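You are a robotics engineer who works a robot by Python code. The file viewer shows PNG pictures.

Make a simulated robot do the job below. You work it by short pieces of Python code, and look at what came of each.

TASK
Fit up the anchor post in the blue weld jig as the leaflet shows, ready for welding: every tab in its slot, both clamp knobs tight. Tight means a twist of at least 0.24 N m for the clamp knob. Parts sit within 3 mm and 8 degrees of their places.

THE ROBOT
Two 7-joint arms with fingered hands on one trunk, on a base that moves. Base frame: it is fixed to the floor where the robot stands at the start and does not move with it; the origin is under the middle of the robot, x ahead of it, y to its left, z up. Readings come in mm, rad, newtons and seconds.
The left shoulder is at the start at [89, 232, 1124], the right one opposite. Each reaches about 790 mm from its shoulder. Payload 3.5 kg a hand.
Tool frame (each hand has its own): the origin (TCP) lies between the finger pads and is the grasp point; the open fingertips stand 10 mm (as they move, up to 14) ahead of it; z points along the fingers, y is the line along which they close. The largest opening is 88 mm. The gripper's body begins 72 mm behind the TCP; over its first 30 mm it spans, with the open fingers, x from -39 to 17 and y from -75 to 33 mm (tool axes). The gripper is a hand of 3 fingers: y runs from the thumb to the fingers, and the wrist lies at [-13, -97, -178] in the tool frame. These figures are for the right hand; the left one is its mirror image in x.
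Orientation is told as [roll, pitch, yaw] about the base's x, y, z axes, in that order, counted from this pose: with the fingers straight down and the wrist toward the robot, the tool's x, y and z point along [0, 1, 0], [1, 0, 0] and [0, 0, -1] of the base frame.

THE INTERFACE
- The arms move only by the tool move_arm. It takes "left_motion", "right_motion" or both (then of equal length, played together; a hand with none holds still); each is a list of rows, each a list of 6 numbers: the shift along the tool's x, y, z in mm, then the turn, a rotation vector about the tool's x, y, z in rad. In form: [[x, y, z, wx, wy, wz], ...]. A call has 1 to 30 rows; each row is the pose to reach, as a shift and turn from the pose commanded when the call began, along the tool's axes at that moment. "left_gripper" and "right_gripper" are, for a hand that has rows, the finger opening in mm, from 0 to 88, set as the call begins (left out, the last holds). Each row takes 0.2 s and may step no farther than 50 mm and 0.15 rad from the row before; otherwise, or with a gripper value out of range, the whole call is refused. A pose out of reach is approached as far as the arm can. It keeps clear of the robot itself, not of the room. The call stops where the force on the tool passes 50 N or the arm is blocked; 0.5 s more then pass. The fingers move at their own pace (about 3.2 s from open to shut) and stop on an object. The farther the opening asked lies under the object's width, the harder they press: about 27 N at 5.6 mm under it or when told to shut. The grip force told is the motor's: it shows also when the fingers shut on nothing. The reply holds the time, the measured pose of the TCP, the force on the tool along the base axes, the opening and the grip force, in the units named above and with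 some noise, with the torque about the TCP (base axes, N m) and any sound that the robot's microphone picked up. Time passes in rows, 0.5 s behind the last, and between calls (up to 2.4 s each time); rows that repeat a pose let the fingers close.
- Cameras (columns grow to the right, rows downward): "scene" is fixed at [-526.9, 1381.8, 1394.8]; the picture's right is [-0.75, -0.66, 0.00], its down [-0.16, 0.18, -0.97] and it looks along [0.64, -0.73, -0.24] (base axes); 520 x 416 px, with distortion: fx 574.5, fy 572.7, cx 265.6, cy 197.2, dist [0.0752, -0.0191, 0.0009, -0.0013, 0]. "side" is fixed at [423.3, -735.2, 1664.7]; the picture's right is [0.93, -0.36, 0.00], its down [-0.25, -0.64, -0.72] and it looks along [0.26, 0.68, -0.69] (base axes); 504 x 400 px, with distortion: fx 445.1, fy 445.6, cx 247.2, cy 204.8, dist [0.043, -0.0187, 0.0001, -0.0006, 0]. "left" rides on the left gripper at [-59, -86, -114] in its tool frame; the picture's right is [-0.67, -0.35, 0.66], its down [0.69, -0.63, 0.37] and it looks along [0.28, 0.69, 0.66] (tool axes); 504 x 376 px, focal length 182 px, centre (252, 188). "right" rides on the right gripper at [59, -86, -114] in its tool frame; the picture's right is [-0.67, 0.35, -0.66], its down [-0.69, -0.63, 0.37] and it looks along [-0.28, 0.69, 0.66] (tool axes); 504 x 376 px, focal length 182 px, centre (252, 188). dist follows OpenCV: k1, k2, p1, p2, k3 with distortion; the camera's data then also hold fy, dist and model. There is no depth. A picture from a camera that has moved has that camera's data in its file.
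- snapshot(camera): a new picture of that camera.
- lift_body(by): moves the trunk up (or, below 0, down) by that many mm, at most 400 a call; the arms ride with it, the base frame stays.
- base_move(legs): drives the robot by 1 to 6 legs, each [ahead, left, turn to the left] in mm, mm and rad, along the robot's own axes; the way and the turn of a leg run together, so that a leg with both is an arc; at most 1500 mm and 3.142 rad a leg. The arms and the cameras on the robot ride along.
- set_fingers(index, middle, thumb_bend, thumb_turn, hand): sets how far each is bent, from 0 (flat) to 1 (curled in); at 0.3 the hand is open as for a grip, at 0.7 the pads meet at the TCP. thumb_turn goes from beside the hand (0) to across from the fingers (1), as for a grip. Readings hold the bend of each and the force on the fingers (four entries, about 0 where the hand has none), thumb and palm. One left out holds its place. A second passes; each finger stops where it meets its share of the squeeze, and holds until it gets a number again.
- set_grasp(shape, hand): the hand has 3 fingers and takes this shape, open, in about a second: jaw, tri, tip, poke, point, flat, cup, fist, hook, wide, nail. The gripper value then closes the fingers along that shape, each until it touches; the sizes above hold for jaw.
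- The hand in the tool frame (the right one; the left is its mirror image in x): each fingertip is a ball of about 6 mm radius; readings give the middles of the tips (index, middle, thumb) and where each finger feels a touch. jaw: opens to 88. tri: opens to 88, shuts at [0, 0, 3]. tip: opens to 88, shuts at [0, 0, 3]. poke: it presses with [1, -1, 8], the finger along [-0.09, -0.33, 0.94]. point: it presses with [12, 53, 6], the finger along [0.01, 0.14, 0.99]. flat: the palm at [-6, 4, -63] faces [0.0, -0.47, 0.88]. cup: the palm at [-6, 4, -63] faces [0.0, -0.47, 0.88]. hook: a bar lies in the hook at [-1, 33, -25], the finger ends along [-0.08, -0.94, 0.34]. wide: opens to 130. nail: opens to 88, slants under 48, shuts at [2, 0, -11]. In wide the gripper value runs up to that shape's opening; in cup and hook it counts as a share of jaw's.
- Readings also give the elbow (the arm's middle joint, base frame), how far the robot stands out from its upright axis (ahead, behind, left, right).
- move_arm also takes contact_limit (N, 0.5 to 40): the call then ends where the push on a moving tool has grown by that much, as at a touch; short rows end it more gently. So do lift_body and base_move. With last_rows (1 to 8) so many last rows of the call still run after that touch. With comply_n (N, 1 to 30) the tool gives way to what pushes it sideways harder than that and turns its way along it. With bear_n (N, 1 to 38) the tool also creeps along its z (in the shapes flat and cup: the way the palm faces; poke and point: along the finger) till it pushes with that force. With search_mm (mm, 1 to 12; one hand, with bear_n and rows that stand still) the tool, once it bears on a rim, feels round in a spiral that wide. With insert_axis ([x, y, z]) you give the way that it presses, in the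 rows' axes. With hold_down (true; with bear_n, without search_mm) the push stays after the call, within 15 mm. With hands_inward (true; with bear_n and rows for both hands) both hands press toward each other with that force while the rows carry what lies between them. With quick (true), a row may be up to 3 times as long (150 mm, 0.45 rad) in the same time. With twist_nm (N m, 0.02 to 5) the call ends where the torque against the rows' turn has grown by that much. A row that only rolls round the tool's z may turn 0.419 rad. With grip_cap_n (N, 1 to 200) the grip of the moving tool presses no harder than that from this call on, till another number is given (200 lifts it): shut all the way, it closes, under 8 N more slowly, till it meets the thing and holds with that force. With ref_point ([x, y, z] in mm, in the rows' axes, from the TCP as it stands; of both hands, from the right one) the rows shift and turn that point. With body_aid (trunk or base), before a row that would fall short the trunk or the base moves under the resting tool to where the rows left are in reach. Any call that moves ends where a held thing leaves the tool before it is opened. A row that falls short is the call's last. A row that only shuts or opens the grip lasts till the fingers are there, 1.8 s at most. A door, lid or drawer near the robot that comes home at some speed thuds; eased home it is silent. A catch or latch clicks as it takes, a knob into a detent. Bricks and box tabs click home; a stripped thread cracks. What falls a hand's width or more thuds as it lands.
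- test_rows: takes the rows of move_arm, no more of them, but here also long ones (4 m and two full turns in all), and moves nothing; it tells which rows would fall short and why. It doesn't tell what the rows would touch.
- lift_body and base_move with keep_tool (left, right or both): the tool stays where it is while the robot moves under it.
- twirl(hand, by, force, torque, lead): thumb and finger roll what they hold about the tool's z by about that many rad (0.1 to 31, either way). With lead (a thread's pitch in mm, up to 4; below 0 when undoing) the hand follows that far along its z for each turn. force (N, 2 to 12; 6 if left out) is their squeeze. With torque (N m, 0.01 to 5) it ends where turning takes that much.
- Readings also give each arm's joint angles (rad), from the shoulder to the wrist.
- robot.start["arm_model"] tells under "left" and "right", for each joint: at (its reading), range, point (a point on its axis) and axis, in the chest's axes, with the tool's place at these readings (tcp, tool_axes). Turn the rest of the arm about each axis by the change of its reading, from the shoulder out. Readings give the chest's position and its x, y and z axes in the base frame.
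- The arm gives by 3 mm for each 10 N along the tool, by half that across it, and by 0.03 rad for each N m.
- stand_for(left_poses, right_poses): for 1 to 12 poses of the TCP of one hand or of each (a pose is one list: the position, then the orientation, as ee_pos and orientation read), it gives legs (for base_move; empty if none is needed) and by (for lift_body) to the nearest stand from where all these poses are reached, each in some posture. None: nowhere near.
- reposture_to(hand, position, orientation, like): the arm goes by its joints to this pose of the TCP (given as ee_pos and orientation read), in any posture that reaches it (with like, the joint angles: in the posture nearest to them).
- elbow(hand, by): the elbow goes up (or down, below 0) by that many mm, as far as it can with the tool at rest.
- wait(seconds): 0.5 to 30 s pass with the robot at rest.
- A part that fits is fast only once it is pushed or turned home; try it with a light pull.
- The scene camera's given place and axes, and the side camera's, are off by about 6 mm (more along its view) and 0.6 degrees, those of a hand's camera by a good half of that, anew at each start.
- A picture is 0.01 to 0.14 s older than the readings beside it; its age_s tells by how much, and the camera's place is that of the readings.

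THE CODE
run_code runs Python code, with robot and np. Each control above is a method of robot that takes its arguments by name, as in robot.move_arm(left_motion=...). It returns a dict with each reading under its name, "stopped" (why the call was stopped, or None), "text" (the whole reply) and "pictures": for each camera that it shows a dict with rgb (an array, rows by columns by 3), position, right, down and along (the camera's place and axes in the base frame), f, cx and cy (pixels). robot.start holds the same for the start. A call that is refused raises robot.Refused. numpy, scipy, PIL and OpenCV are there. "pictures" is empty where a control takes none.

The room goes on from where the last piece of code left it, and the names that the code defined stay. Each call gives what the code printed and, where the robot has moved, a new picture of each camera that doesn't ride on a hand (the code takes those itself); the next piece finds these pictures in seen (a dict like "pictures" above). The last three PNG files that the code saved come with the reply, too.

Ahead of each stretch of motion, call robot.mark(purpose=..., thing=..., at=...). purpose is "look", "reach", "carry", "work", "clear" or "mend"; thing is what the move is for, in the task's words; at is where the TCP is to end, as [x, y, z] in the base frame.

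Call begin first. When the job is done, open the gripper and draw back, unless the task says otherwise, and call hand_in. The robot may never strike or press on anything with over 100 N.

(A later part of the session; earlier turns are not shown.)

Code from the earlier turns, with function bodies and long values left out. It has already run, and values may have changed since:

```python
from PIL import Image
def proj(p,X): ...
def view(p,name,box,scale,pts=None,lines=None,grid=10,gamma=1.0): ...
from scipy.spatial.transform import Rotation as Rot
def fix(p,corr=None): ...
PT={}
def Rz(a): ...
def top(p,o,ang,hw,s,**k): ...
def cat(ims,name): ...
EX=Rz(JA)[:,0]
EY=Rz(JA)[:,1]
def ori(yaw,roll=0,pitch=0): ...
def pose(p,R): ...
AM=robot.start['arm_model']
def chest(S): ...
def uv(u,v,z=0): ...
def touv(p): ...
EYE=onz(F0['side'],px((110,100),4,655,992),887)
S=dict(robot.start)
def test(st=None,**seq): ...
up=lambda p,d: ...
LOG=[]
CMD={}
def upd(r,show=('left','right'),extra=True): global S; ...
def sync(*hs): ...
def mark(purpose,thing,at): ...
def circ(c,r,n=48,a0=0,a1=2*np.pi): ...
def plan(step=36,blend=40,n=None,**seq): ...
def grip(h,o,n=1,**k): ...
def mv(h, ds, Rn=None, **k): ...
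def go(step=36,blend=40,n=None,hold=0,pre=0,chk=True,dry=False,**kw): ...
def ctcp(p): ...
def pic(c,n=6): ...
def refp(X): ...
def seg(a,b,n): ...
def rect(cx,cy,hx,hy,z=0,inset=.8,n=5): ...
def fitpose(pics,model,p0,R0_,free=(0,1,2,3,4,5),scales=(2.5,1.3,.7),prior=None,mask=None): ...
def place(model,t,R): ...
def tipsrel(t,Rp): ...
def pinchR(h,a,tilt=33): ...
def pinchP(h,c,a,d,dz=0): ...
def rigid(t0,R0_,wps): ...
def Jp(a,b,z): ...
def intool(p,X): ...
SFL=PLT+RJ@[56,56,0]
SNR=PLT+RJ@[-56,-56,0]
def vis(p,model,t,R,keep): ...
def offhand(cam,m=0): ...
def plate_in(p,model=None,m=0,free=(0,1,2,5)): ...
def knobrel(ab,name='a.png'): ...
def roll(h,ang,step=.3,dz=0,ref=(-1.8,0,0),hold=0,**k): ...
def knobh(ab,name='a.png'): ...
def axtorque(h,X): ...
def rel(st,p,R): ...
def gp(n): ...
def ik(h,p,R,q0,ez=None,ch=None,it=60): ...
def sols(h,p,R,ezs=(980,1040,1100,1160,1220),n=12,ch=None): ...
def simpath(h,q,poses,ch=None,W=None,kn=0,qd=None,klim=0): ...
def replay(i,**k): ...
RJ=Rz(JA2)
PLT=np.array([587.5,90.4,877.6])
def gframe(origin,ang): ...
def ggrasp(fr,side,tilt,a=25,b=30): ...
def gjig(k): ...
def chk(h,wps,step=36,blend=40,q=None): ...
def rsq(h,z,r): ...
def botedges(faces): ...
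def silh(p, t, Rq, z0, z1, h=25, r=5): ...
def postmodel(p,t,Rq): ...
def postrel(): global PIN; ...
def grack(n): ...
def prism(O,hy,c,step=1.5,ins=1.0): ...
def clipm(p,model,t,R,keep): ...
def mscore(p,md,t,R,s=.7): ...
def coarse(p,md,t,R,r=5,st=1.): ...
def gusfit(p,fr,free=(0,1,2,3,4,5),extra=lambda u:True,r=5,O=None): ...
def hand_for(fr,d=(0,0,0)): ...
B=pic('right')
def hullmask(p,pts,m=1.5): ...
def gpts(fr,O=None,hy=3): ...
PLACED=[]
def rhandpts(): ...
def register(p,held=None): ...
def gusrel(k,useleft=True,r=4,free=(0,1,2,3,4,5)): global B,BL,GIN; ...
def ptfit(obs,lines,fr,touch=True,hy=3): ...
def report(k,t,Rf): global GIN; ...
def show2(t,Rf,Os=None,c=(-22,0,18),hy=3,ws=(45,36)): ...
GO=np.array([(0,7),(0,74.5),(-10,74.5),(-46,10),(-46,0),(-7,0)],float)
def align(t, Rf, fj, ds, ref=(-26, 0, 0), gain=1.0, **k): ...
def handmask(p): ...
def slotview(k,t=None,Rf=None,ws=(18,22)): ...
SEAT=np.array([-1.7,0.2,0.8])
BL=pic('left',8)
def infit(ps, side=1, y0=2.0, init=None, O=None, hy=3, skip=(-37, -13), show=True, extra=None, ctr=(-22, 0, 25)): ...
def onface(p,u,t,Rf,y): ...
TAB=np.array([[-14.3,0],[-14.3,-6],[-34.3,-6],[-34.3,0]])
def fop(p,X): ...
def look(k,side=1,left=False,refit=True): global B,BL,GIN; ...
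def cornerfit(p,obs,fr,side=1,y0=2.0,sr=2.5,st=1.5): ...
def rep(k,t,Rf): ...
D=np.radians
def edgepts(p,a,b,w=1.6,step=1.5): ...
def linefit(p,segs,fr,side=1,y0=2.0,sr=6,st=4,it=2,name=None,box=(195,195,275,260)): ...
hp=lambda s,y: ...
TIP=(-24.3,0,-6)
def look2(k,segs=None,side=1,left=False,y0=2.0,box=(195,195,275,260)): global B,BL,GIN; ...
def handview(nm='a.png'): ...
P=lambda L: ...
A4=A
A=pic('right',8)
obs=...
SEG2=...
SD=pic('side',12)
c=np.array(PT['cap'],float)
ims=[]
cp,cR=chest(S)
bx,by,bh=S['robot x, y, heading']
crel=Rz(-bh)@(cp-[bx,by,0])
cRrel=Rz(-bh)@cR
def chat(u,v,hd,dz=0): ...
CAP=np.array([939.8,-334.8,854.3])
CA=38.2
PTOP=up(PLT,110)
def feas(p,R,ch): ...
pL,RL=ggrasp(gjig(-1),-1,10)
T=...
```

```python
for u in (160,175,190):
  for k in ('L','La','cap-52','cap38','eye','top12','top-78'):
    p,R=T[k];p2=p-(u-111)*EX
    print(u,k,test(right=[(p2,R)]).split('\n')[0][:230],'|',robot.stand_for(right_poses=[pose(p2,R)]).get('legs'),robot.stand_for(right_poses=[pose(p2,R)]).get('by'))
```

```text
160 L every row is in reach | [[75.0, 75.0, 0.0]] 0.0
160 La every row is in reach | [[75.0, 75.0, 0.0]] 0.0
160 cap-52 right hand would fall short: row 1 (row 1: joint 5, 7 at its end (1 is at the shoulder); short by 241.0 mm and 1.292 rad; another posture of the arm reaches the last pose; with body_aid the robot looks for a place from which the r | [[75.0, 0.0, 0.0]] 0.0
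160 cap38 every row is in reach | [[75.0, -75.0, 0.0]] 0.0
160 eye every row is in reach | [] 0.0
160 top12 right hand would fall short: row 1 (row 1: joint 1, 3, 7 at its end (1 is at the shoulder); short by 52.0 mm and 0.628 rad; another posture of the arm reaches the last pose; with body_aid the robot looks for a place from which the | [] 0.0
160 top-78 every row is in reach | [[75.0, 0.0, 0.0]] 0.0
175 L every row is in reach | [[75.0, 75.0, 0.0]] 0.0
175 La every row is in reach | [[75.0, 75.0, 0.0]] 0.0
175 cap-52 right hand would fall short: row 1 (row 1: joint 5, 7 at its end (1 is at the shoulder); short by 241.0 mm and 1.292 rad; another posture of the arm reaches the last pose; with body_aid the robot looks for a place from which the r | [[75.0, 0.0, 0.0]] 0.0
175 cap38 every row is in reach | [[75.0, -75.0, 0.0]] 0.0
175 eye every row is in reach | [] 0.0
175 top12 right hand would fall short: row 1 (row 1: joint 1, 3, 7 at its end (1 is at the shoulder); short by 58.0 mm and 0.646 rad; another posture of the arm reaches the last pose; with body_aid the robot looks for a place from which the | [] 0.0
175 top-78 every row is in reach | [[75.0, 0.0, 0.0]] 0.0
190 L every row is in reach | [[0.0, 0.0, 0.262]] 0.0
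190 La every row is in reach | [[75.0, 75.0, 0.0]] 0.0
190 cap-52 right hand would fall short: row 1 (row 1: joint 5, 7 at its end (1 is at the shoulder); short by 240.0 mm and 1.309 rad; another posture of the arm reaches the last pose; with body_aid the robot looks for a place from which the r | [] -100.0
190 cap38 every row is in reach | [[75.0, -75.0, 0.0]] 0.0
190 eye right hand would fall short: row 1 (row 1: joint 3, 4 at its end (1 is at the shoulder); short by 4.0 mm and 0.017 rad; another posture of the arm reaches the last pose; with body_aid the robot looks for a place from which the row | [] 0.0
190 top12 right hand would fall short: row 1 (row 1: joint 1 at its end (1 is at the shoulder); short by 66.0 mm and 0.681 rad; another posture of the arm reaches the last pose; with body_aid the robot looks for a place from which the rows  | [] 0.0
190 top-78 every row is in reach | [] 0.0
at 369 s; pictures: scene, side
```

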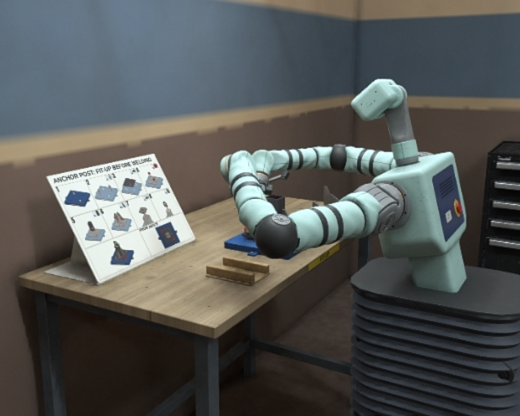

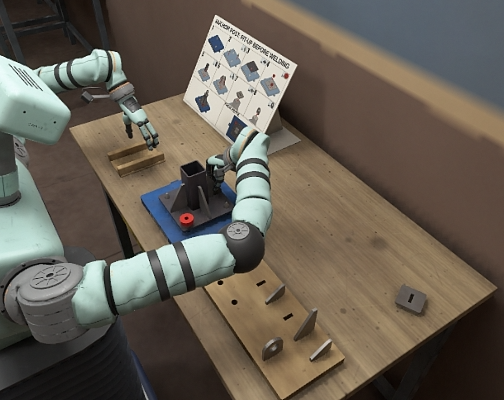

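```python
def simw(start,q,wps,ch=None,blend=25,pr=0,step=34):
    old=CMD['right'];CMD['right']=start
    try: pl=plan(step,blend,None,right=wps)['right']
    finally: CMD['right']=old
    o=simpath('right',q,pl,ch);lo,hi=np.array(AM['right']['range']).T;m=np.array([np.minimum(x[0]-lo,hi-x[0]) for x in o])
    print(len(pl),'rows; elbow min',min(x[1][2] for x in o).round(),'end',touv(o[-1][1]).round(),'q',o[-1][0],'err',max(x[2] for x in o).round(1),'margin',m.min(0))
    return wps[-1],o[-1][0]
p0,R0c=CMD['right'];pg,Rg2=ggrasp(grack('g5'),-1,10)
W=[(p0+24*EX+[0,0,40],R0c),(uv(660,-150,975),Rz(D(20))@R0c),(uv(615,-300,985),Rz(D(90))@R0c),(up(pg,85)+15*EY,Rz(D(-5))@Rg2),(up(pg,58),Rg2)]
s,q=simw(CMD['right'],S['right_joint angles'],W)
s,q=simw(s,q,[(pg,Rg2)]);s,q=simw(s,q,[(up(pg,50),Rg2),(up(pg,85)+70*EY-45*EX,Rz(D(-22))@Rg2)])
for du in (60,75):
    ch=chat(111+du,-65,11.7);s1=(s[0]+du*EX,s[1]);print(du)
    simw(s1,q,[(uv(585,-120,1045),Rz(D(25))@RL),(uv(590,35,1045),RL),(up(pL,40)+15*EY,RL),(pL,RL)],ch)
    s2,q2=simw(s1,q,[(uv(530,-130,995),Rz(D(25))@RL),(uv(520,10,995),Rz(D(5))@RL),(up(pL,45)+25*EY-5*EX,RL),(up(pL,10),RL),(pL,RL)],ch)
    back=[(up(pL,45)+25*EY,RL),(uv(585,25,1020),RL),(uv(610,-120,1020),ori(-140)),(uv(700,-350,990),ori(-80))]
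    s3,q3=simw(s2,q2,back+[(up(CAP,50),ori(CA-90)),(CAP,ori(CA-90))],ch)
    s4,q4=simw(s3,q3,[(up(CAP,50),ori(CA-90)),(up(PTOP,50)-100*EY,ori(5)),(up(PTOP,30),ori(12)),(up(PTOP,5),ori(12))],ch)
    s5,q5=simw(s4,q4,[(up(PTOP,40),ori(12)),(uv(570,-250,1010),ori(-35)),(up(EYE,60),ori(-78)),(EYE,ori(-78))],ch)
    s3,q3=simw(s2,q2,back+[(up(CAP,50),ori(CA)),(CAP,ori(CA))],ch)
    s4,q4=simw(s3,q3,[(up(CAP,50),ori(CA)),(up(PTOP,50)-100*EY,ori(-65)),(up(PTOP,30),ori(-78)),(up(PTOP,5),ori(-78))],ch)
    s5,q5=simw(s4,q4,[(up(PTOP,40),ori(-78)),(uv(570,-250,1010),ori(-78)),(up(EYE,60),ori(-78)),(EYE,ori(-78))],ch)
go(right=W,blend=25,dry=True)
```

```text
32 rows; elbow min 1075.0 end [ 333. -540. 1211.] q [ 2.57  1.56 -2.34  2.08 -2.39  1.94 -1.3 ] err 0.0 margin [0.36 1.   0.22 0.44 0.47 0.19 0.91]
4 rows; elbow min 1196.0 end [ 354. -538. 1196.] q [ 2.39  1.52 -2.33  2.1  -2.42  1.8  -1.11] err 0.0 margin [0.42 1.01 0.23 0.41 0.45 0.94 1.73]
7 rows; elbow min 1199.0 end [ 365. -500. 1243.] q [ 2.6   1.37 -2.23  2.11 -2.19  2.26 -0.98] err 0.0 margin [0.37 1.02 0.23 0.4  0.45 0.6  1.77]
60
19 rows; elbow min 1114.0 end [ 562. -197. 1114.] q [ 2.07  0.19 -1.53  1.01 -1.52  2.26  0.49] err 0.0 margin [0.38 0.54 0.36 0.41 0.71 0.15 2.06]
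19 rows; elbow min 1120.0 end [ 560. -195. 1120.] q [ 2.1   0.19 -1.58  1.01 -1.46  2.24  0.48] err 0.0 margin [0.38 0.55 0.36 0.4  0.7  0.45 2.06]
28 rows; elbow min 1125.0 end [ 522. -470. 1129.] q [ 1.94  1.11 -2.06  1.1  -2.08  1.31 -1.89] err 0.0 margin [0.46 0.53 0.39 0.78 0.7  0.3  1.04]
22 rows; elbow min 1135.0 end [ 498. -312. 1280.] q [ 2.56  0.7  -1.69  2.09 -2.03  1.52 -1.66] err 0.0 margin [0.32 1.1  0.46 0.26 0.63 1.25 1.04]
19 rows; elbow min 1156.0 end [ 331. -580. 1163.] q [ 2.68  1.85 -2.57  2.47 -2.65  2.2  -1.37] err 1.7 margin [0.02 0.65 0.   0.01 0.14 0.39 1.25]
39 rows; elbow min 1044.0 end [ 514. -493. 1044.] q [ 1.47  1.1  -1.04  0.51 -1.54  1.29 -3.  ] err 197.1 margin [0.46 0.53 0.4  0.48 0.63 0.3  0.  ]
23 rows; elbow min 1050.0 end [ 539. -219. 1204.] q [ 2.34  0.34 -1.51  1.44 -2.38  2.85 -1.34] err 195.9 margin [0.56 0.74 1.03 0.42 0.32 0.   0.  ]
18 rows; elbow min 1150.0 end [ 330. -585. 1150.] q [ 2.12  1.88 -1.96  2.49 -2.67  2.28 -1.43] err 0.9 margin [0.53 0.65 0.6  0.02 0.16 0.   1.29]
75
19 rows; elbow min 1115.0 end [ 579. -204. 1115.] q [ 2.07  0.22 -1.51  1.1  -1.48  2.2   0.58] err 0.0 margin [0.38 0.58 0.36 0.41 0.71 0.25 2.06]
19 rows; elbow min 1122.0 end [ 578. -202. 1122.] q [ 2.1   0.22 -1.56  1.1  -1.42  2.17  0.58] err 0.0 margin [0.38 0.58 0.36 0.4  0.7  0.46 2.06]
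28 rows; elbow min 1128.0 end [ 527. -481. 1137.] q [ 1.97  1.17 -2.08  1.21 -2.11  1.31 -1.84] err 0.0 margin [0.45 0.56 0.38 0.72 0.68 0.32 1.09]
22 rows; elbow min 1143.0 end [ 509. -310. 1284.] q [ 2.58  0.7  -1.67  2.13 -2.03  1.54 -1.63] err 0.0 margin [0.31 1.1  0.45 0.22 0.61 1.23 1.09]
19 rows; elbow min 1136.0 end [ 331. -587. 1148.] q [ 2.69  1.92 -2.57  2.51 -2.74  2.3  -1.44] err 8.3 margin [0.   0.57 0.   0.   0.   0.23 1.21]
39 rows; elbow min 1044.0 end [ 501. -524. 1044.] q [ 1.38  1.22 -1.01  0.78 -1.54  1.22 -3.  ] err 173.4 margin [0.45 0.56 0.4  0.63 0.61 0.32 0.  ]
23 rows; elbow min 1049.0 end [ 555. -221. 1205.] q [ 2.33  0.35 -1.49  1.5  -2.35  2.85 -1.28] err 172.8 margin [0.56 0.75 1.06 0.36 0.28 0.   0.  ]
18 rows; elbow min 1146.0 end [ 332. -588. 1146.] q [ 2.19  1.93 -2.03  2.51 -2.71  2.3  -1.44] err 5.8 margin [0.54 0.6  0.53 0.   0.12 0.   1.26]
30 rows every row is in reach
right fingertips at the last pose, as now bent (base frame): [[689.0, -343.0, 940.0], [676.0, -347.0, 939.0], [682.0, -332.0, 941.0]]
at 369 s; pictures: scene, side
```

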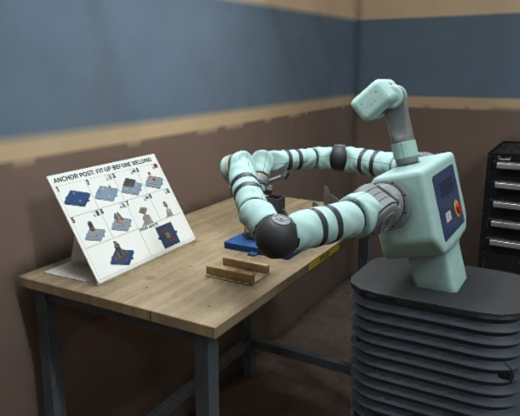

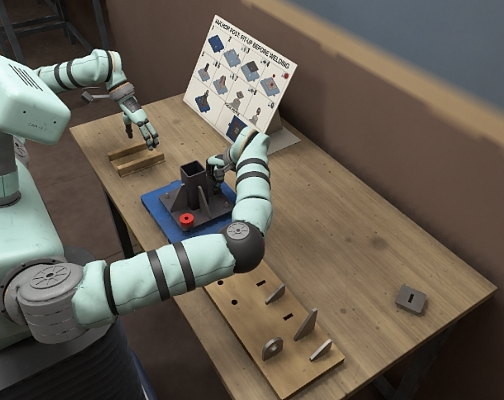

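```python
mark('clear','gusset',W[0][0])
grip('right',18);sync('right')
mark('reach','gusset',pg)
go(right=W,blend=25,n=30)
A=pic('right',8);A5g=A;t,Rf,md=gusfit(A,grack('g5'),free=(0,1,5),r=3)
print('d',touv(t)-touv(grack('g5')[0]),'tcp',touv(ctcp(A)),touv(S['right_ee_pos']))
u=proj(fix(A),t+Rf@[-22,0,30])[0].astype(int)
view(fix(A),'a.png',(u[0]-60,u[1]-65,u[0]+80,u[1]+45),7,gamma=.7,lines=place(md,t,Rf))
```

```text
t 371.1 stopped: None {'left_mean force': [-0.09, -0.27, 0.04], 'right_mean force': [0.16, -0.09, 0.32], "right joints allow a turn about the tool's z of": [0.524, -0.873]}
  right [636.4 102.5 904.7] [ 11.57  -1.95 103.82] F [-0.5, -0.1, 0.0] T [0.0, -0.03, 0.02] open 16.7 g 0.1
    tips [[4.9, 14.3, 4.6], [-9.0, 15.3, 3.5], [0.1, -16.1, 1.7]] ff [0.0, 0.0, 0.1, 0.1, 0.1, 0.0] q [1.766, 0.677, -1.258, 1.33, -1.365, 1.335, 2.131]
t 378.3 stopped: None {"right joints allow a turn about the tool's z of": [4.363, -1.745]}
  right [ 684.9 -339.1  942.8] [  9.97   0.06 -77.92] F [-0.6, -0.4, 0.1] T [-0.02, 0.0, 0.0] open 17.1 g 0.1
    tips [[4.9, 14.3, 4.6], [-9.0, 15.3, 3.5], [0.1, -16.1, 1.7]] ff [0.1, 0.0, 0.0, 0.0, 0.0, 0.0] q [2.442, 1.597, -2.197, 2.082, -2.459, 1.998, -1.339]
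   err right [ 1.01 -0.89 -5.4 ] [0.05 0.04 0.23]
fit [ 709.41 -331.61  860.2 ] [ 0.    0.   10.97] score 7.98
d [1.33 1.22 0.  ] tcp [ 600.63 -472.82  942.79] [ 600.26 -473.04  942.8 ]
at 378 s; pictures: scene, side, a.png
```

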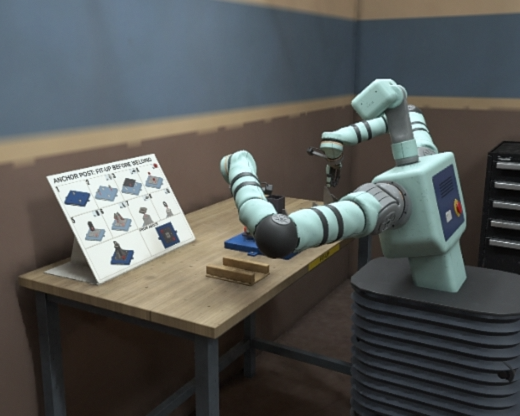

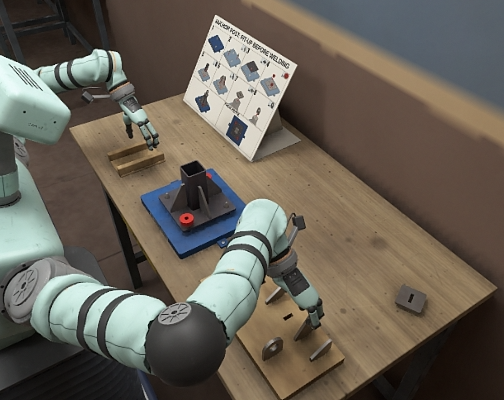

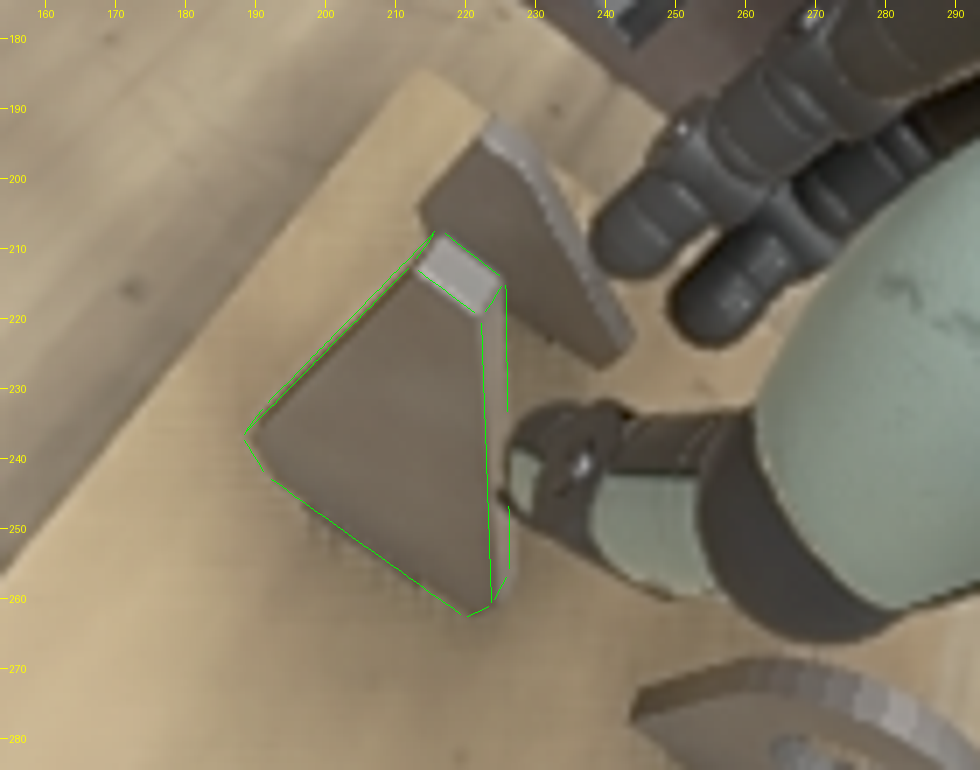

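```python
go(right=[(pg+0.5*EX-1.5*EY+[0,0,-3],Rg2)],step=26,contact_limit=5)
assert S['stopped'] is None
print(touv(S['right_ee_pos']))
A=pic('right',8);A5h=A;t,Rf,md=gusfit(A,(t,grack('g5')[1]),free=(0,1),r=2)
g=Rf.T@(ctcp(A)-t);print('d',touv(t)-touv(grack('g5')[0]),'tcp in gusset',g)
GIN=(intool(A,t),A['R'].T@Rf)
grip('right',0,grip_cap_n=18);sync('right')
assert S['right_grasp_force']>10
mark('carry','gusset',pL)
p0,R0c=CMD['right']
go(right=[(up(p0,55),R0c),(up(p0,88)+70*EY-45*EX,Rz(D(-22))@R0c)],step=28,blend=20)
A=pic('right',8);A5i=A
t,Rf=ctcp(A)+A['R']@GIN[0],A['R']@GIN[1]
view(fix(A),'a.png',(190,155,280,265),9,gamma=.7,pts=np.array([o[1] for o in obs],float)@Rf.T+t)
```

```text
t 380.9 stopped: None {"right joints allow a turn about the tool's z of": [4.014, -1.745]}
  right [ 685.1 -340.2  888. ] [  9.97   0.06 -77.92] F [0.5, 0.3, 0.1] T [0.04, 0.0, 0.0] open 17.1 g 0.1
    tips [[4.9, 14.3, 4.6], [-9.0, 15.3, 3.5], [0.1, -16.1, 1.7]] ff [0.0, 0.0, 0.1, 0.1, 0.0, 0.0] q [2.271, 1.559, -2.185, 2.103, -2.48, 1.862, -1.161]
   err right [ 0.41 -0.62  0.8 ] [0.05 0.04 0.23]
[ 600.23 -474.16  888.  ]
fit [ 710.32 -332.23  860.2 ] [ 0.    0.   11.85] score 6.44
d [2.09 0.43 0.  ] tcp in gusset [-25.35  -2.47  27.39]
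t 382.3 stopped: None {'left_mean force': [-0.09, -0.17, 0.13], 'right_mean force': [0.1, -0.12, 0.0], 'right_touch': [[4.4, 2.0, 3.4], [-9.5, 1.7, 2.3], [0.7, -4.1, 2.0]], "right joints allow a turn about the tool's z of": [4.014, -1.745]}
  right [ 685.2 -340.6  887.9] [  9.97   0.06 -77.92] F [-0.1, -0.9, 0.4] T [0.02, 0.01, 0.01] open 1.5 g 17.8
    tips [[4.3, 5.4, 2.3], [-10.5, 5.3, 2.7], [0.1, -7.5, 2.2]] ff [12.1, 5.0, 0.1, 0.0, 17.1, 0.0] q [2.271, 1.56, -2.185, 2.101, -2.48, 1.862, -1.162]
t 384.2 stopped: None {'right_touch': [[3.9, 2.4, 2.7], [-10.2, 2.3, 3.3], [-0.1, -3.6, 2.2]], "right joints allow a turn about the tool's z of": [3.665, -2.269]}
  right [ 627.4 -282.3  975.8] [  10.26    0.11 -100.27] F [0.5, 0.4, -0.7] T [0.01, 0.02, -0.03] open 1.0 g 17.8
    tips [[4.3, 5.4, 2.3], [-10.5, 5.3, 2.7], [-0.8, -8.1, 1.9]] ff [11.6, 5.2, 0.0, 0.0, 16.6, 0.0] q [2.494, 1.419, -2.094, 2.119, -2.306, 2.379, -1.052]
   err right [ 0.67 -0.92 -0.1 ] [ 0.01 -0.29 -0.35]
at 384 s; pictures: scene, side, a.png
```

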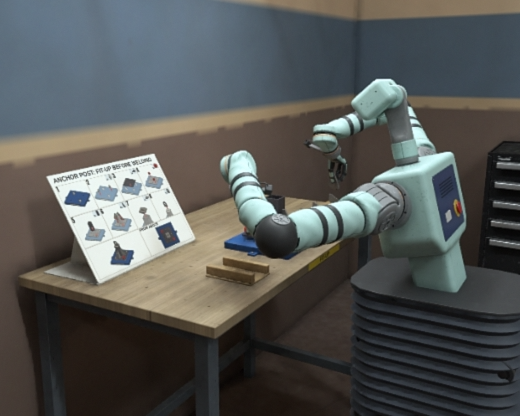

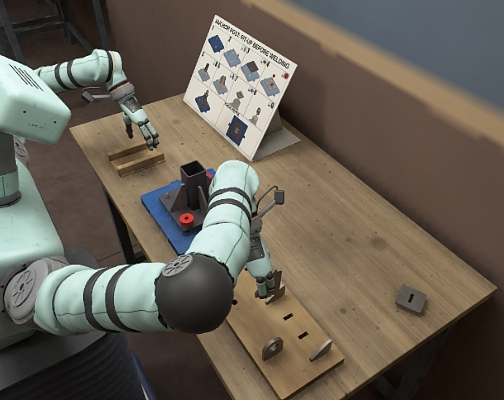

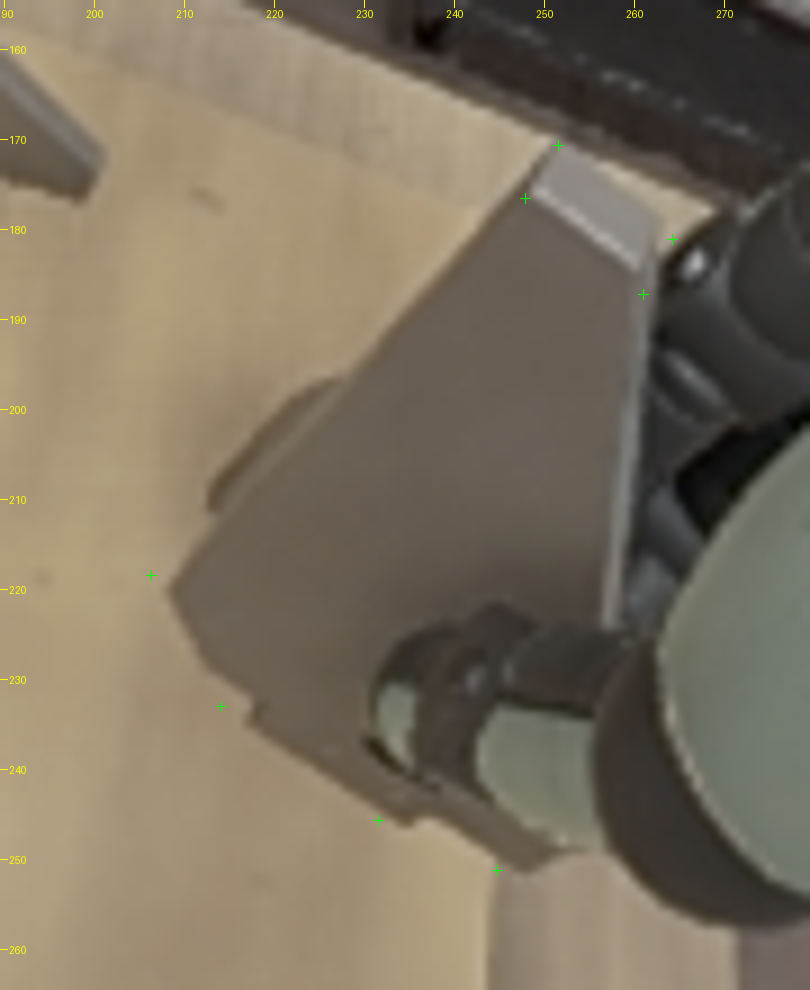

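```python
obs=[(A,(0,3,74.5),(248.3,175.3)),(A,(-10,3,74.5),(260.3,184.3)),(A,(0,-3,74.5),(251.3,170.3)),(A,(-10,-3,74.5),(262.8,178.8)),(A,(0,3,7),(208,220)),(A,(-14.3,3,-6),(216.5,234.8)),(A,(-34.3,3,-6),(234.5,246.5)),(A,(-46,3,0),(247.5,251.7))]
t,Rf=linefit(A,SEG2,cornerfit(A,obs,(t,Rf),side=-1,sr=8,st=5,y0=2.),side=-1,y0=2.)
print(Rf.T@(ctcp(A)-t),np.degrees(Rot.from_matrix((A['R']@GIN[1]).T@Rf).as_rotvec()))
GIN=(intool(A,t),A['R'].T@Rf)
upd(robot.base_move(legs=[[55,0,0]]));sync()
print(S['robot x, y, heading'],touv(S['right_ee_pos']),touv(S['left_ee_pos']))
fj=gjig(-1);fjs=(fj[0]+fj[1]@[-1.7,0,0],fj[1])
pj,Rj=hand_for(fjs,(-1.5,0,13));pa,_=hand_for(fjs,(-18,0,42))
W=[(uv(535,-150,995),Rz(D(22))@Rj),(uv(522,0,1003),Rz(D(4))@Rj),(uv(550,38,985),Rj),(pa,Rj),(pj,Rj)]
print(touv(pa),touv(pj),np.degrees(Rot.from_matrix(Rj@ori(0).T).as_euler('xyz')))
o=chk('right',W,step=34,blend=25);go(right=W,step=34,blend=25,dry=True)
def clear(W,pts,step=8,blend=25):
    # least distance of hand and held points from the post and the placed gussets along the path
    from scipy.spatial import cKDTree
    ob=np.concatenate([np.concatenate(place(rsq(25,z,0),PLT,RJ)) for z in range(0,111,5)]+[np.concatenate(place(prism(GO,3,np.array([-100,s*100,100.])),*f)) for f in PLACED for s in(1,-1)]+[circ(up(s,20),16.5) for s in(SFL,SNR)]);tr=cKDTree(ob)
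    print([int(tr.query(p+pts@R.T)[0].min()) for p,R in plan(step,blend,None,right=W)['right']][::2])
HP=np.array([(12,14,10),(-16,14,10),(12,-14,10),(-8,-14,10),(15,38,-22),(-19,38,-22),(12,-36,-25),(-8,-36,-25),(20,35,-70),(-30,35,-70),(25,-75,-100),(-40,-75,-100),(18,36,-45),(15,-45,-50),(20,-55,-75),(20,0,-75),(75,-86,-100),(59,-70,-100)],float)
GP=np.concatenate(prism(GO,3,np.array([0,100,0.]))+prism(TAB,3,np.array([0,100,0.])))@GIN[1].T+GIN[0]
clear(W,HP);clear(W,GP)
```

```text
res [-2.5 -0.7  1.4  2.3 -1.3 -2.5  2.5  0.9 -0.1  0.4 -0.6 -0.2 -0.5  0.6  0.5  0.4] x [ 1.  -0.7  1.1  2.2  1. ]
x [-0.3 -0.1 -0.  -0.1 -0.1] res [(33, -0.25), (5, -0.0), (4, -0.64), (13, 0.1), (6, -0.02), (4, 0.44), (2, 0.48), (10, -0.16), (6, 0.5), (3, -0.53), None, (3, 0.16), (26, 0.04)]
[-24.7   -2.    26.64] [1.02 2.11 0.82]
t 385.8 stopped: None {'right_touch': [[3.6, 1.9, 3.5], [-10.1, 2.1, 3.3], [0.6, -3.3, 2.0]]}
  left [549.3 302.7 956.4] [  0.34  -0.11 -58.04] F [0.6, 0.6, 0.0] T [0.0, -0.02, 0.0] open 71.0 g 0.1
    tips [[-5.1, 41.2, 3.9], [8.9, 40.9, 2.5], [0.0, -40.6, 3.1]] ff [0.1, 0.0, 0.1, 0.0, 0.0, 0.0] q [0.759, 1.482, -0.101, 2.119, 2.412, -1.553, 0.063]
  right [ 680.1 -272.6  976.4] [  10.14    0.17 -100.15] F [-0.5, 0.6, -0.8] T [0.02, -0.03, 0.0] open 1.0 g 18.5
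    tips [[4.3, 5.4, 2.3], [-10.5, 5.3, 2.7], [-0.8, -8.1, 1.9]] ff [11.6, 5.2, 0.1, 0.0, 16.6, 0.0] q [2.496, 1.421, -2.096, 2.121, -2.306, 2.381, -1.056]
[175.8, -33.2, 0.207] [ 609.27 -406.98  976.4 ] [599.91 182.93 956.4 ]
[591.39  36.7  946.24] [591.42  20.2  917.24] [  12.08   -0.95 -168.61]
right 19 rows; elbow z min 1097.0 end [ 559. -188. 1097.] q [ 2.01  0.14 -1.39  0.94 -1.78  2.48  0.41] err 0.0
19 rows every row is in reach
right fingertips at the last pose, as now bent (base frame): [[572.0, 138.0, 914.0], [568.0, 151.0, 911.0], [584.0, 145.0, 914.0]]
[268, 253, 238, 224, 209, 195, 182, 169, 157, 145, 135, 125, 116, 109, 103, 95, 82, 69, 57, 46, 37, 31, 28, 27, 28, 30, 29, 24, 22, 25, 29, 31, 30, 28, 22, 15]
[292, 278, 263, 248, 233, 217, 202, 187, 172, 158, 144, 130, 118, 106, 95, 85, 78, 71, 63, 52, 43, 39, 36, 31, 30, 31, 33, 32, 25, 21, 19, 20, 20, 17, 11, 4]
at 386 s; pictures: scene, side
```

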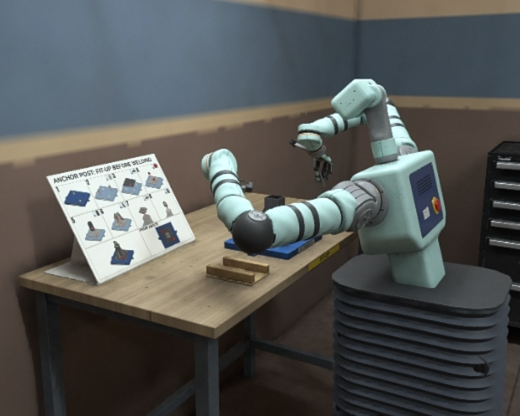

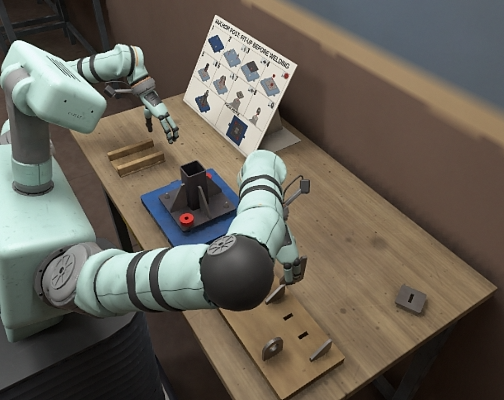

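```python
BL=pic('left',8);register(BL);assert np.abs(BL['shift']).max()<3
go(right=W,step=30,blend=25)
t,Rf=look2(-1,SEG2,side=-1,left=True,y0=2.,box=(180,160,300,258))
```

```text
reg left [-1.17  0.15 -0.1 ]
t 390.4 stopped: None {'right_touch': [[4.2, 2.1, 3.6], [-9.8, 2.1, 2.9], [0.0, -4.0, 2.1]], "right joints allow a turn about the tool's z of": [2.094, -0.175]}
  right [576.  143.9 914.6] [  12.32   -1.2  -168.45] F [0.3, -0.4, -0.7] T [0.01, -0.01, 0.0] open 1.1 g 18.4
    tips [[4.3, 5.4, 2.3], [-10.5, 5.3, 2.7], [-0.8, -8.1, 1.9]] ff [11.5, 5.3, 0.0, 0.0, 16.7, 0.1] q [2.068, 0.134, -1.497, 0.901, -1.656, 2.426, 0.386]
   err right [ 1.45  2.18 -2.64] [-0.28  0.2   0.16]
reg right [ 1.05  0.03 -1.16]
reg left [ 0.15  1.13 -0.11]
tab tip rel. slot (to post, side, up) [-3.24  1.35  5.73] turn [-0.25 -0.24  0.16]
x [ 0.1 -0.   0.1  0.1  0.4] res [(38, -0.11), (5, 0.1), (4, -0.8), (4, 0.27), (6, -0.01), (4, 0.35), (2, 0.45), (10, 0.02), (9, -0.18), None, (3, 0.5), (6, 0.13), (24, 0.08)]
tab tip rel. slot (to post, side, up) [-3.38  1.43  5.78] turn [-0.11 -0.15  0.54]
at 390 s; pictures: scene, side, a.png, b.png
```

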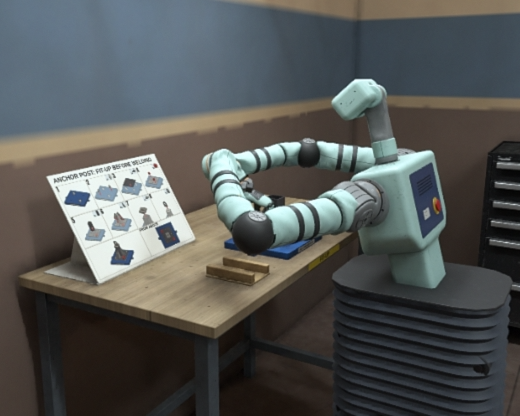

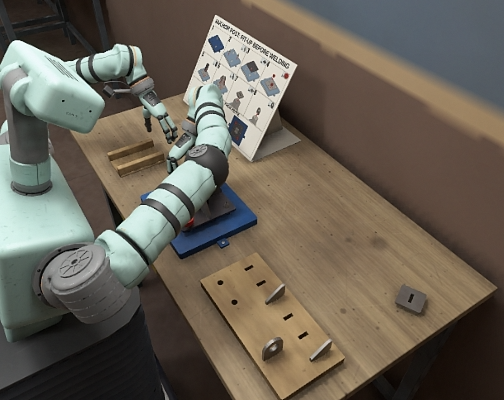

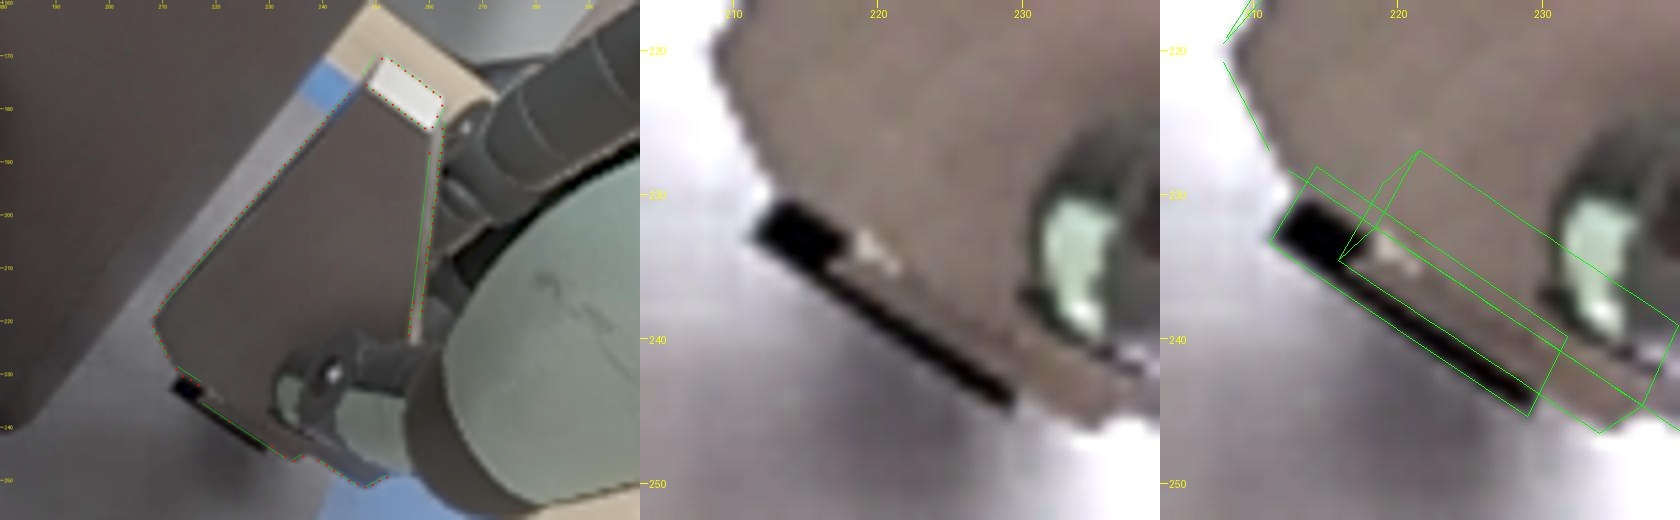

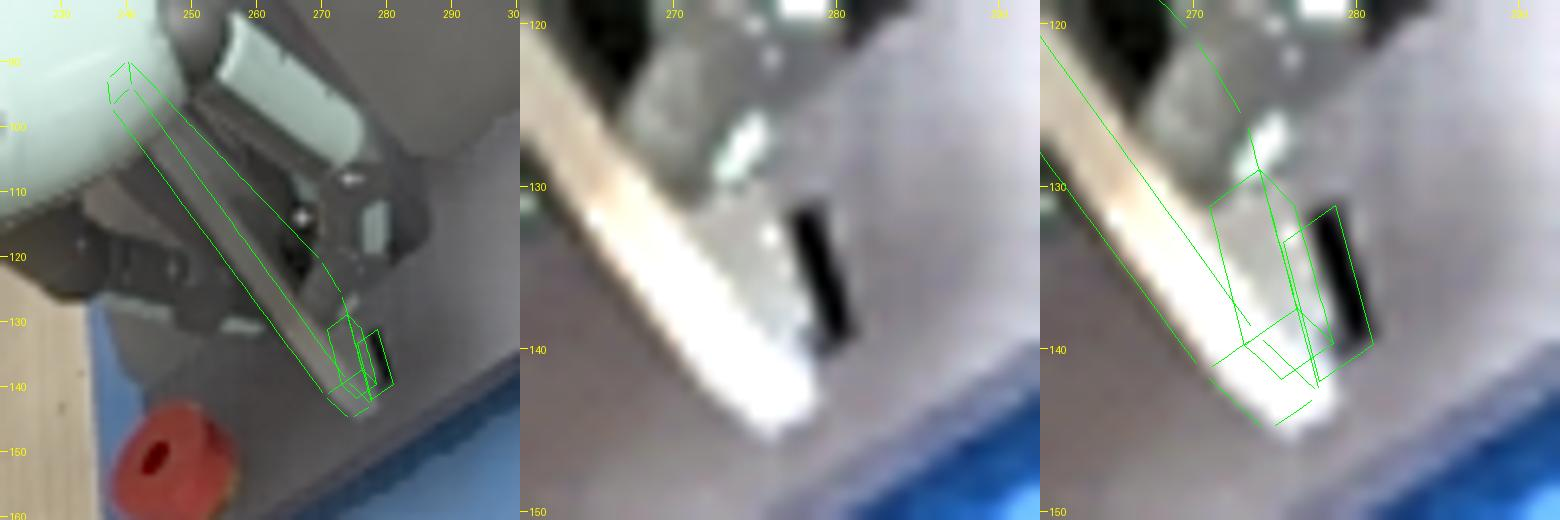

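```python
t,Rf=linefit(B,SEG2,(t+[0,0,-.7],Rf),side=-1,y0=1.4,it=3);rep(-1,t,Rf)
GIN=(intool(B,t),B['R'].T@Rf)
align(t,Rf,gjig(-1),[(-1.0,-0.1,6+h) for h in (3.5,2,0.5,-1,-2.5,-4)],ref=TIP,gain=.5,contact_limit=3)
t,Rf=look2(-1,SEG2,side=-1,left=True,y0=1.4,box=(180,160,300,258))
```

```text
x [ 0.1  0.1  0.4 -0.  -0. ] res [(38, -0.19), (5, -0.0), (4, -0.88), (4, 0.24), (6, -0.04), (4, 0.55), (2, 0.55), (9, -0.08), (9, -0.17), None, (3, 0.41), (8, 0.22), (24, 0.11)]
tab tip rel. slot (to post, side, up) [-3.52  1.04  5.02] turn [ 0.25 -0.14  0.51]
t 392.6 stopped: None {'right_touch': [[4.0, 1.5, 3.5], [-9.5, 2.0, 3.7], [0.1, -4.3, 1.9]], "right joints allow a turn about the tool's z of": [2.094, -0.175]}
  right [576.  139.8 908. ] [  12.26   -1.26 -168.97] F [-0.9, 0.4, -0.8] T [-0.03, 0.02, -0.01] open 1.1 g 18.1
    tips [[4.3, 5.4, 2.3], [-10.5, 5.3, 2.7], [-0.8, -8.1, 1.9]] ff [11.6, 5.3, 0.0, 0.1, 16.6, 0.0] q [2.042, 0.155, -1.485, 0.941, -1.655, 2.395, 0.428]
reg right [0.75 1.21 0.2 ]
reg left [ 0.39  1.04 -0.29]
tab tip rel. slot (to post, side, up) [ 1.31  0.17 -2.53] turn [ 0.19 -0.09 -0.  ]
x [ 0.6  0.5 -0.6 -0.2  1.8] res [(24, 0.14), (3, 0.29), (4, -0.16), (9, 1.24), (6, -0.29), (3, 0.65), (2, -0.39), (8, 0.05), (8, 0.16), None, (4, -0.23), (23, 0.18), (21, -1.17)]
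tab tip rel. slot (to post, side, up) [ 0.82 -0.2  -3.02] turn [-0.43 -0.3   1.78]
at 393 s; pictures: scene, side, a.png, b.png
```

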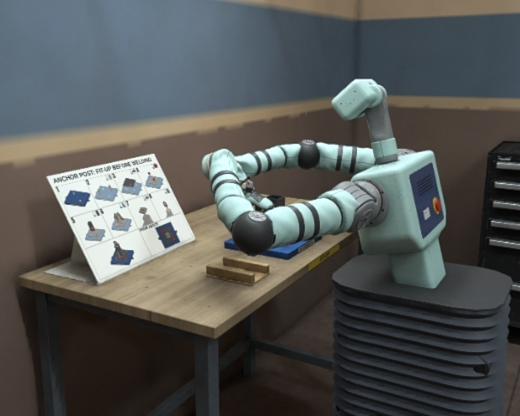

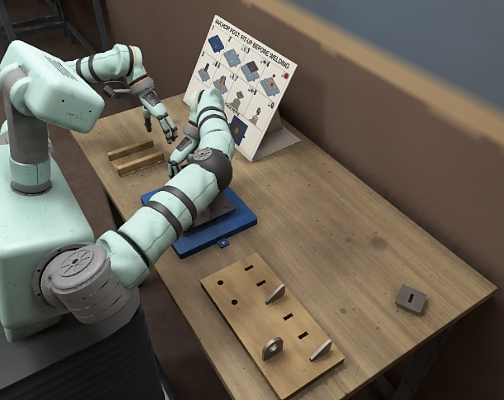

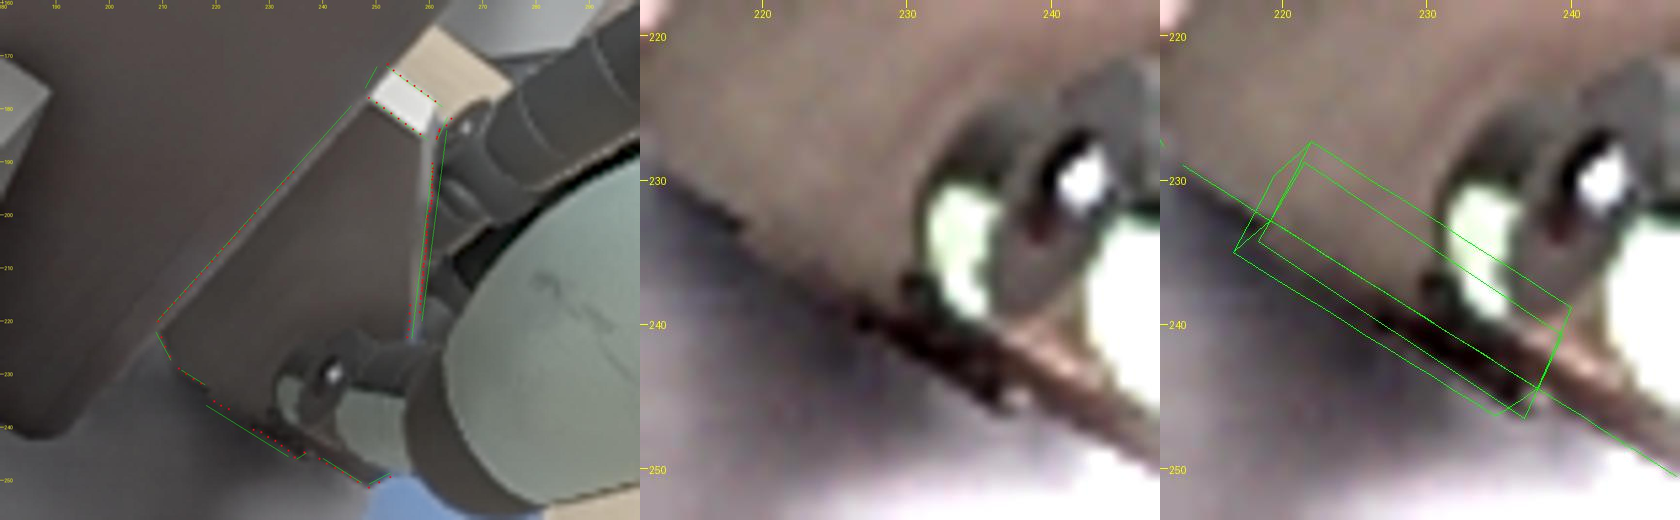

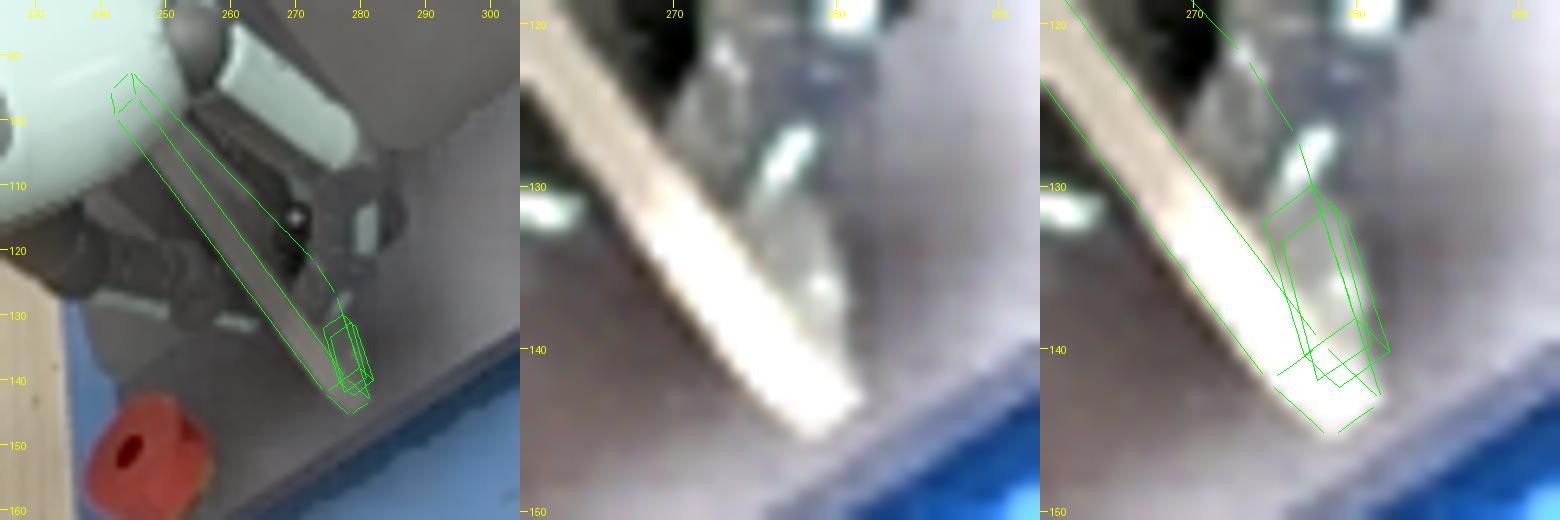

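```python
mark('work','gusset',S['right_ee_pos']+[0,0,-3])
mv('right',[[0,0,-z] for z in (1.5,3,4.5,6,7,8)],contact_limit=11)
t,Rf=look2(-1,SEG2[:3]+SEG2[4:6]+SEG2[7:],side=-1,left=True,y0=1.4,box=(180,160,300,258))
```

```text
t 394.4 stopped: stopped in row 6 (right hand): the force on the tool changed by as much as was asked; the commanded pose now lies on the row's line, as far along as the tool got {'right_touch': [[4.0, 2.3, 2.7], [-10.3, 1.7, 2.0], [0.4, -4.3, 2.1]], "right joints allow a turn about the tool's z of": [2.094, -0.175], 'stopped in row 6 (right hand)': "the force on the tool changed by as much as was asked; the commanded pose now lies on the row's line, as far along as the tool got"}
  right [576.7 139.4 904.5] [  12.38   -1.09 -168.97] F [-0.1, 0.6, 0.8] T [0.01, 0.04, 0.01] open 1.3 g 17.8
    tips [[4.3, 5.4, 2.3], [-10.1, 5.8, 2.2], [0.9, -8.5, 1.1]] ff [12.1, 5.7, 0.0, 0.0, 17.8, 0.1] q [2.039, 0.15, -1.487, 0.935, -1.653, 2.388, 0.429]
reg right [ 1.64  0.24 -0.62]
reg left [0.22 1.19 0.04]
tab tip rel. slot (to post, side, up) [ 0.75  0.16 -6.12] turn [ 0.36 -0.2  -0.  ]
x [0.2 0.6 3.9 0.1 8.2] res [(31, 0.04), None, None, (6, 0.19), (4, 0.79), (9, -0.13), (9, 0.35), None, None, (23, -0.01), (24, -0.24)]
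tab tip rel. slot (to post, side, up) [ 0.18  2.46 -6.53] turn [ 4.27 -0.17  8.23]
at 394 s; pictures: scene, side, a.png, b.png
```

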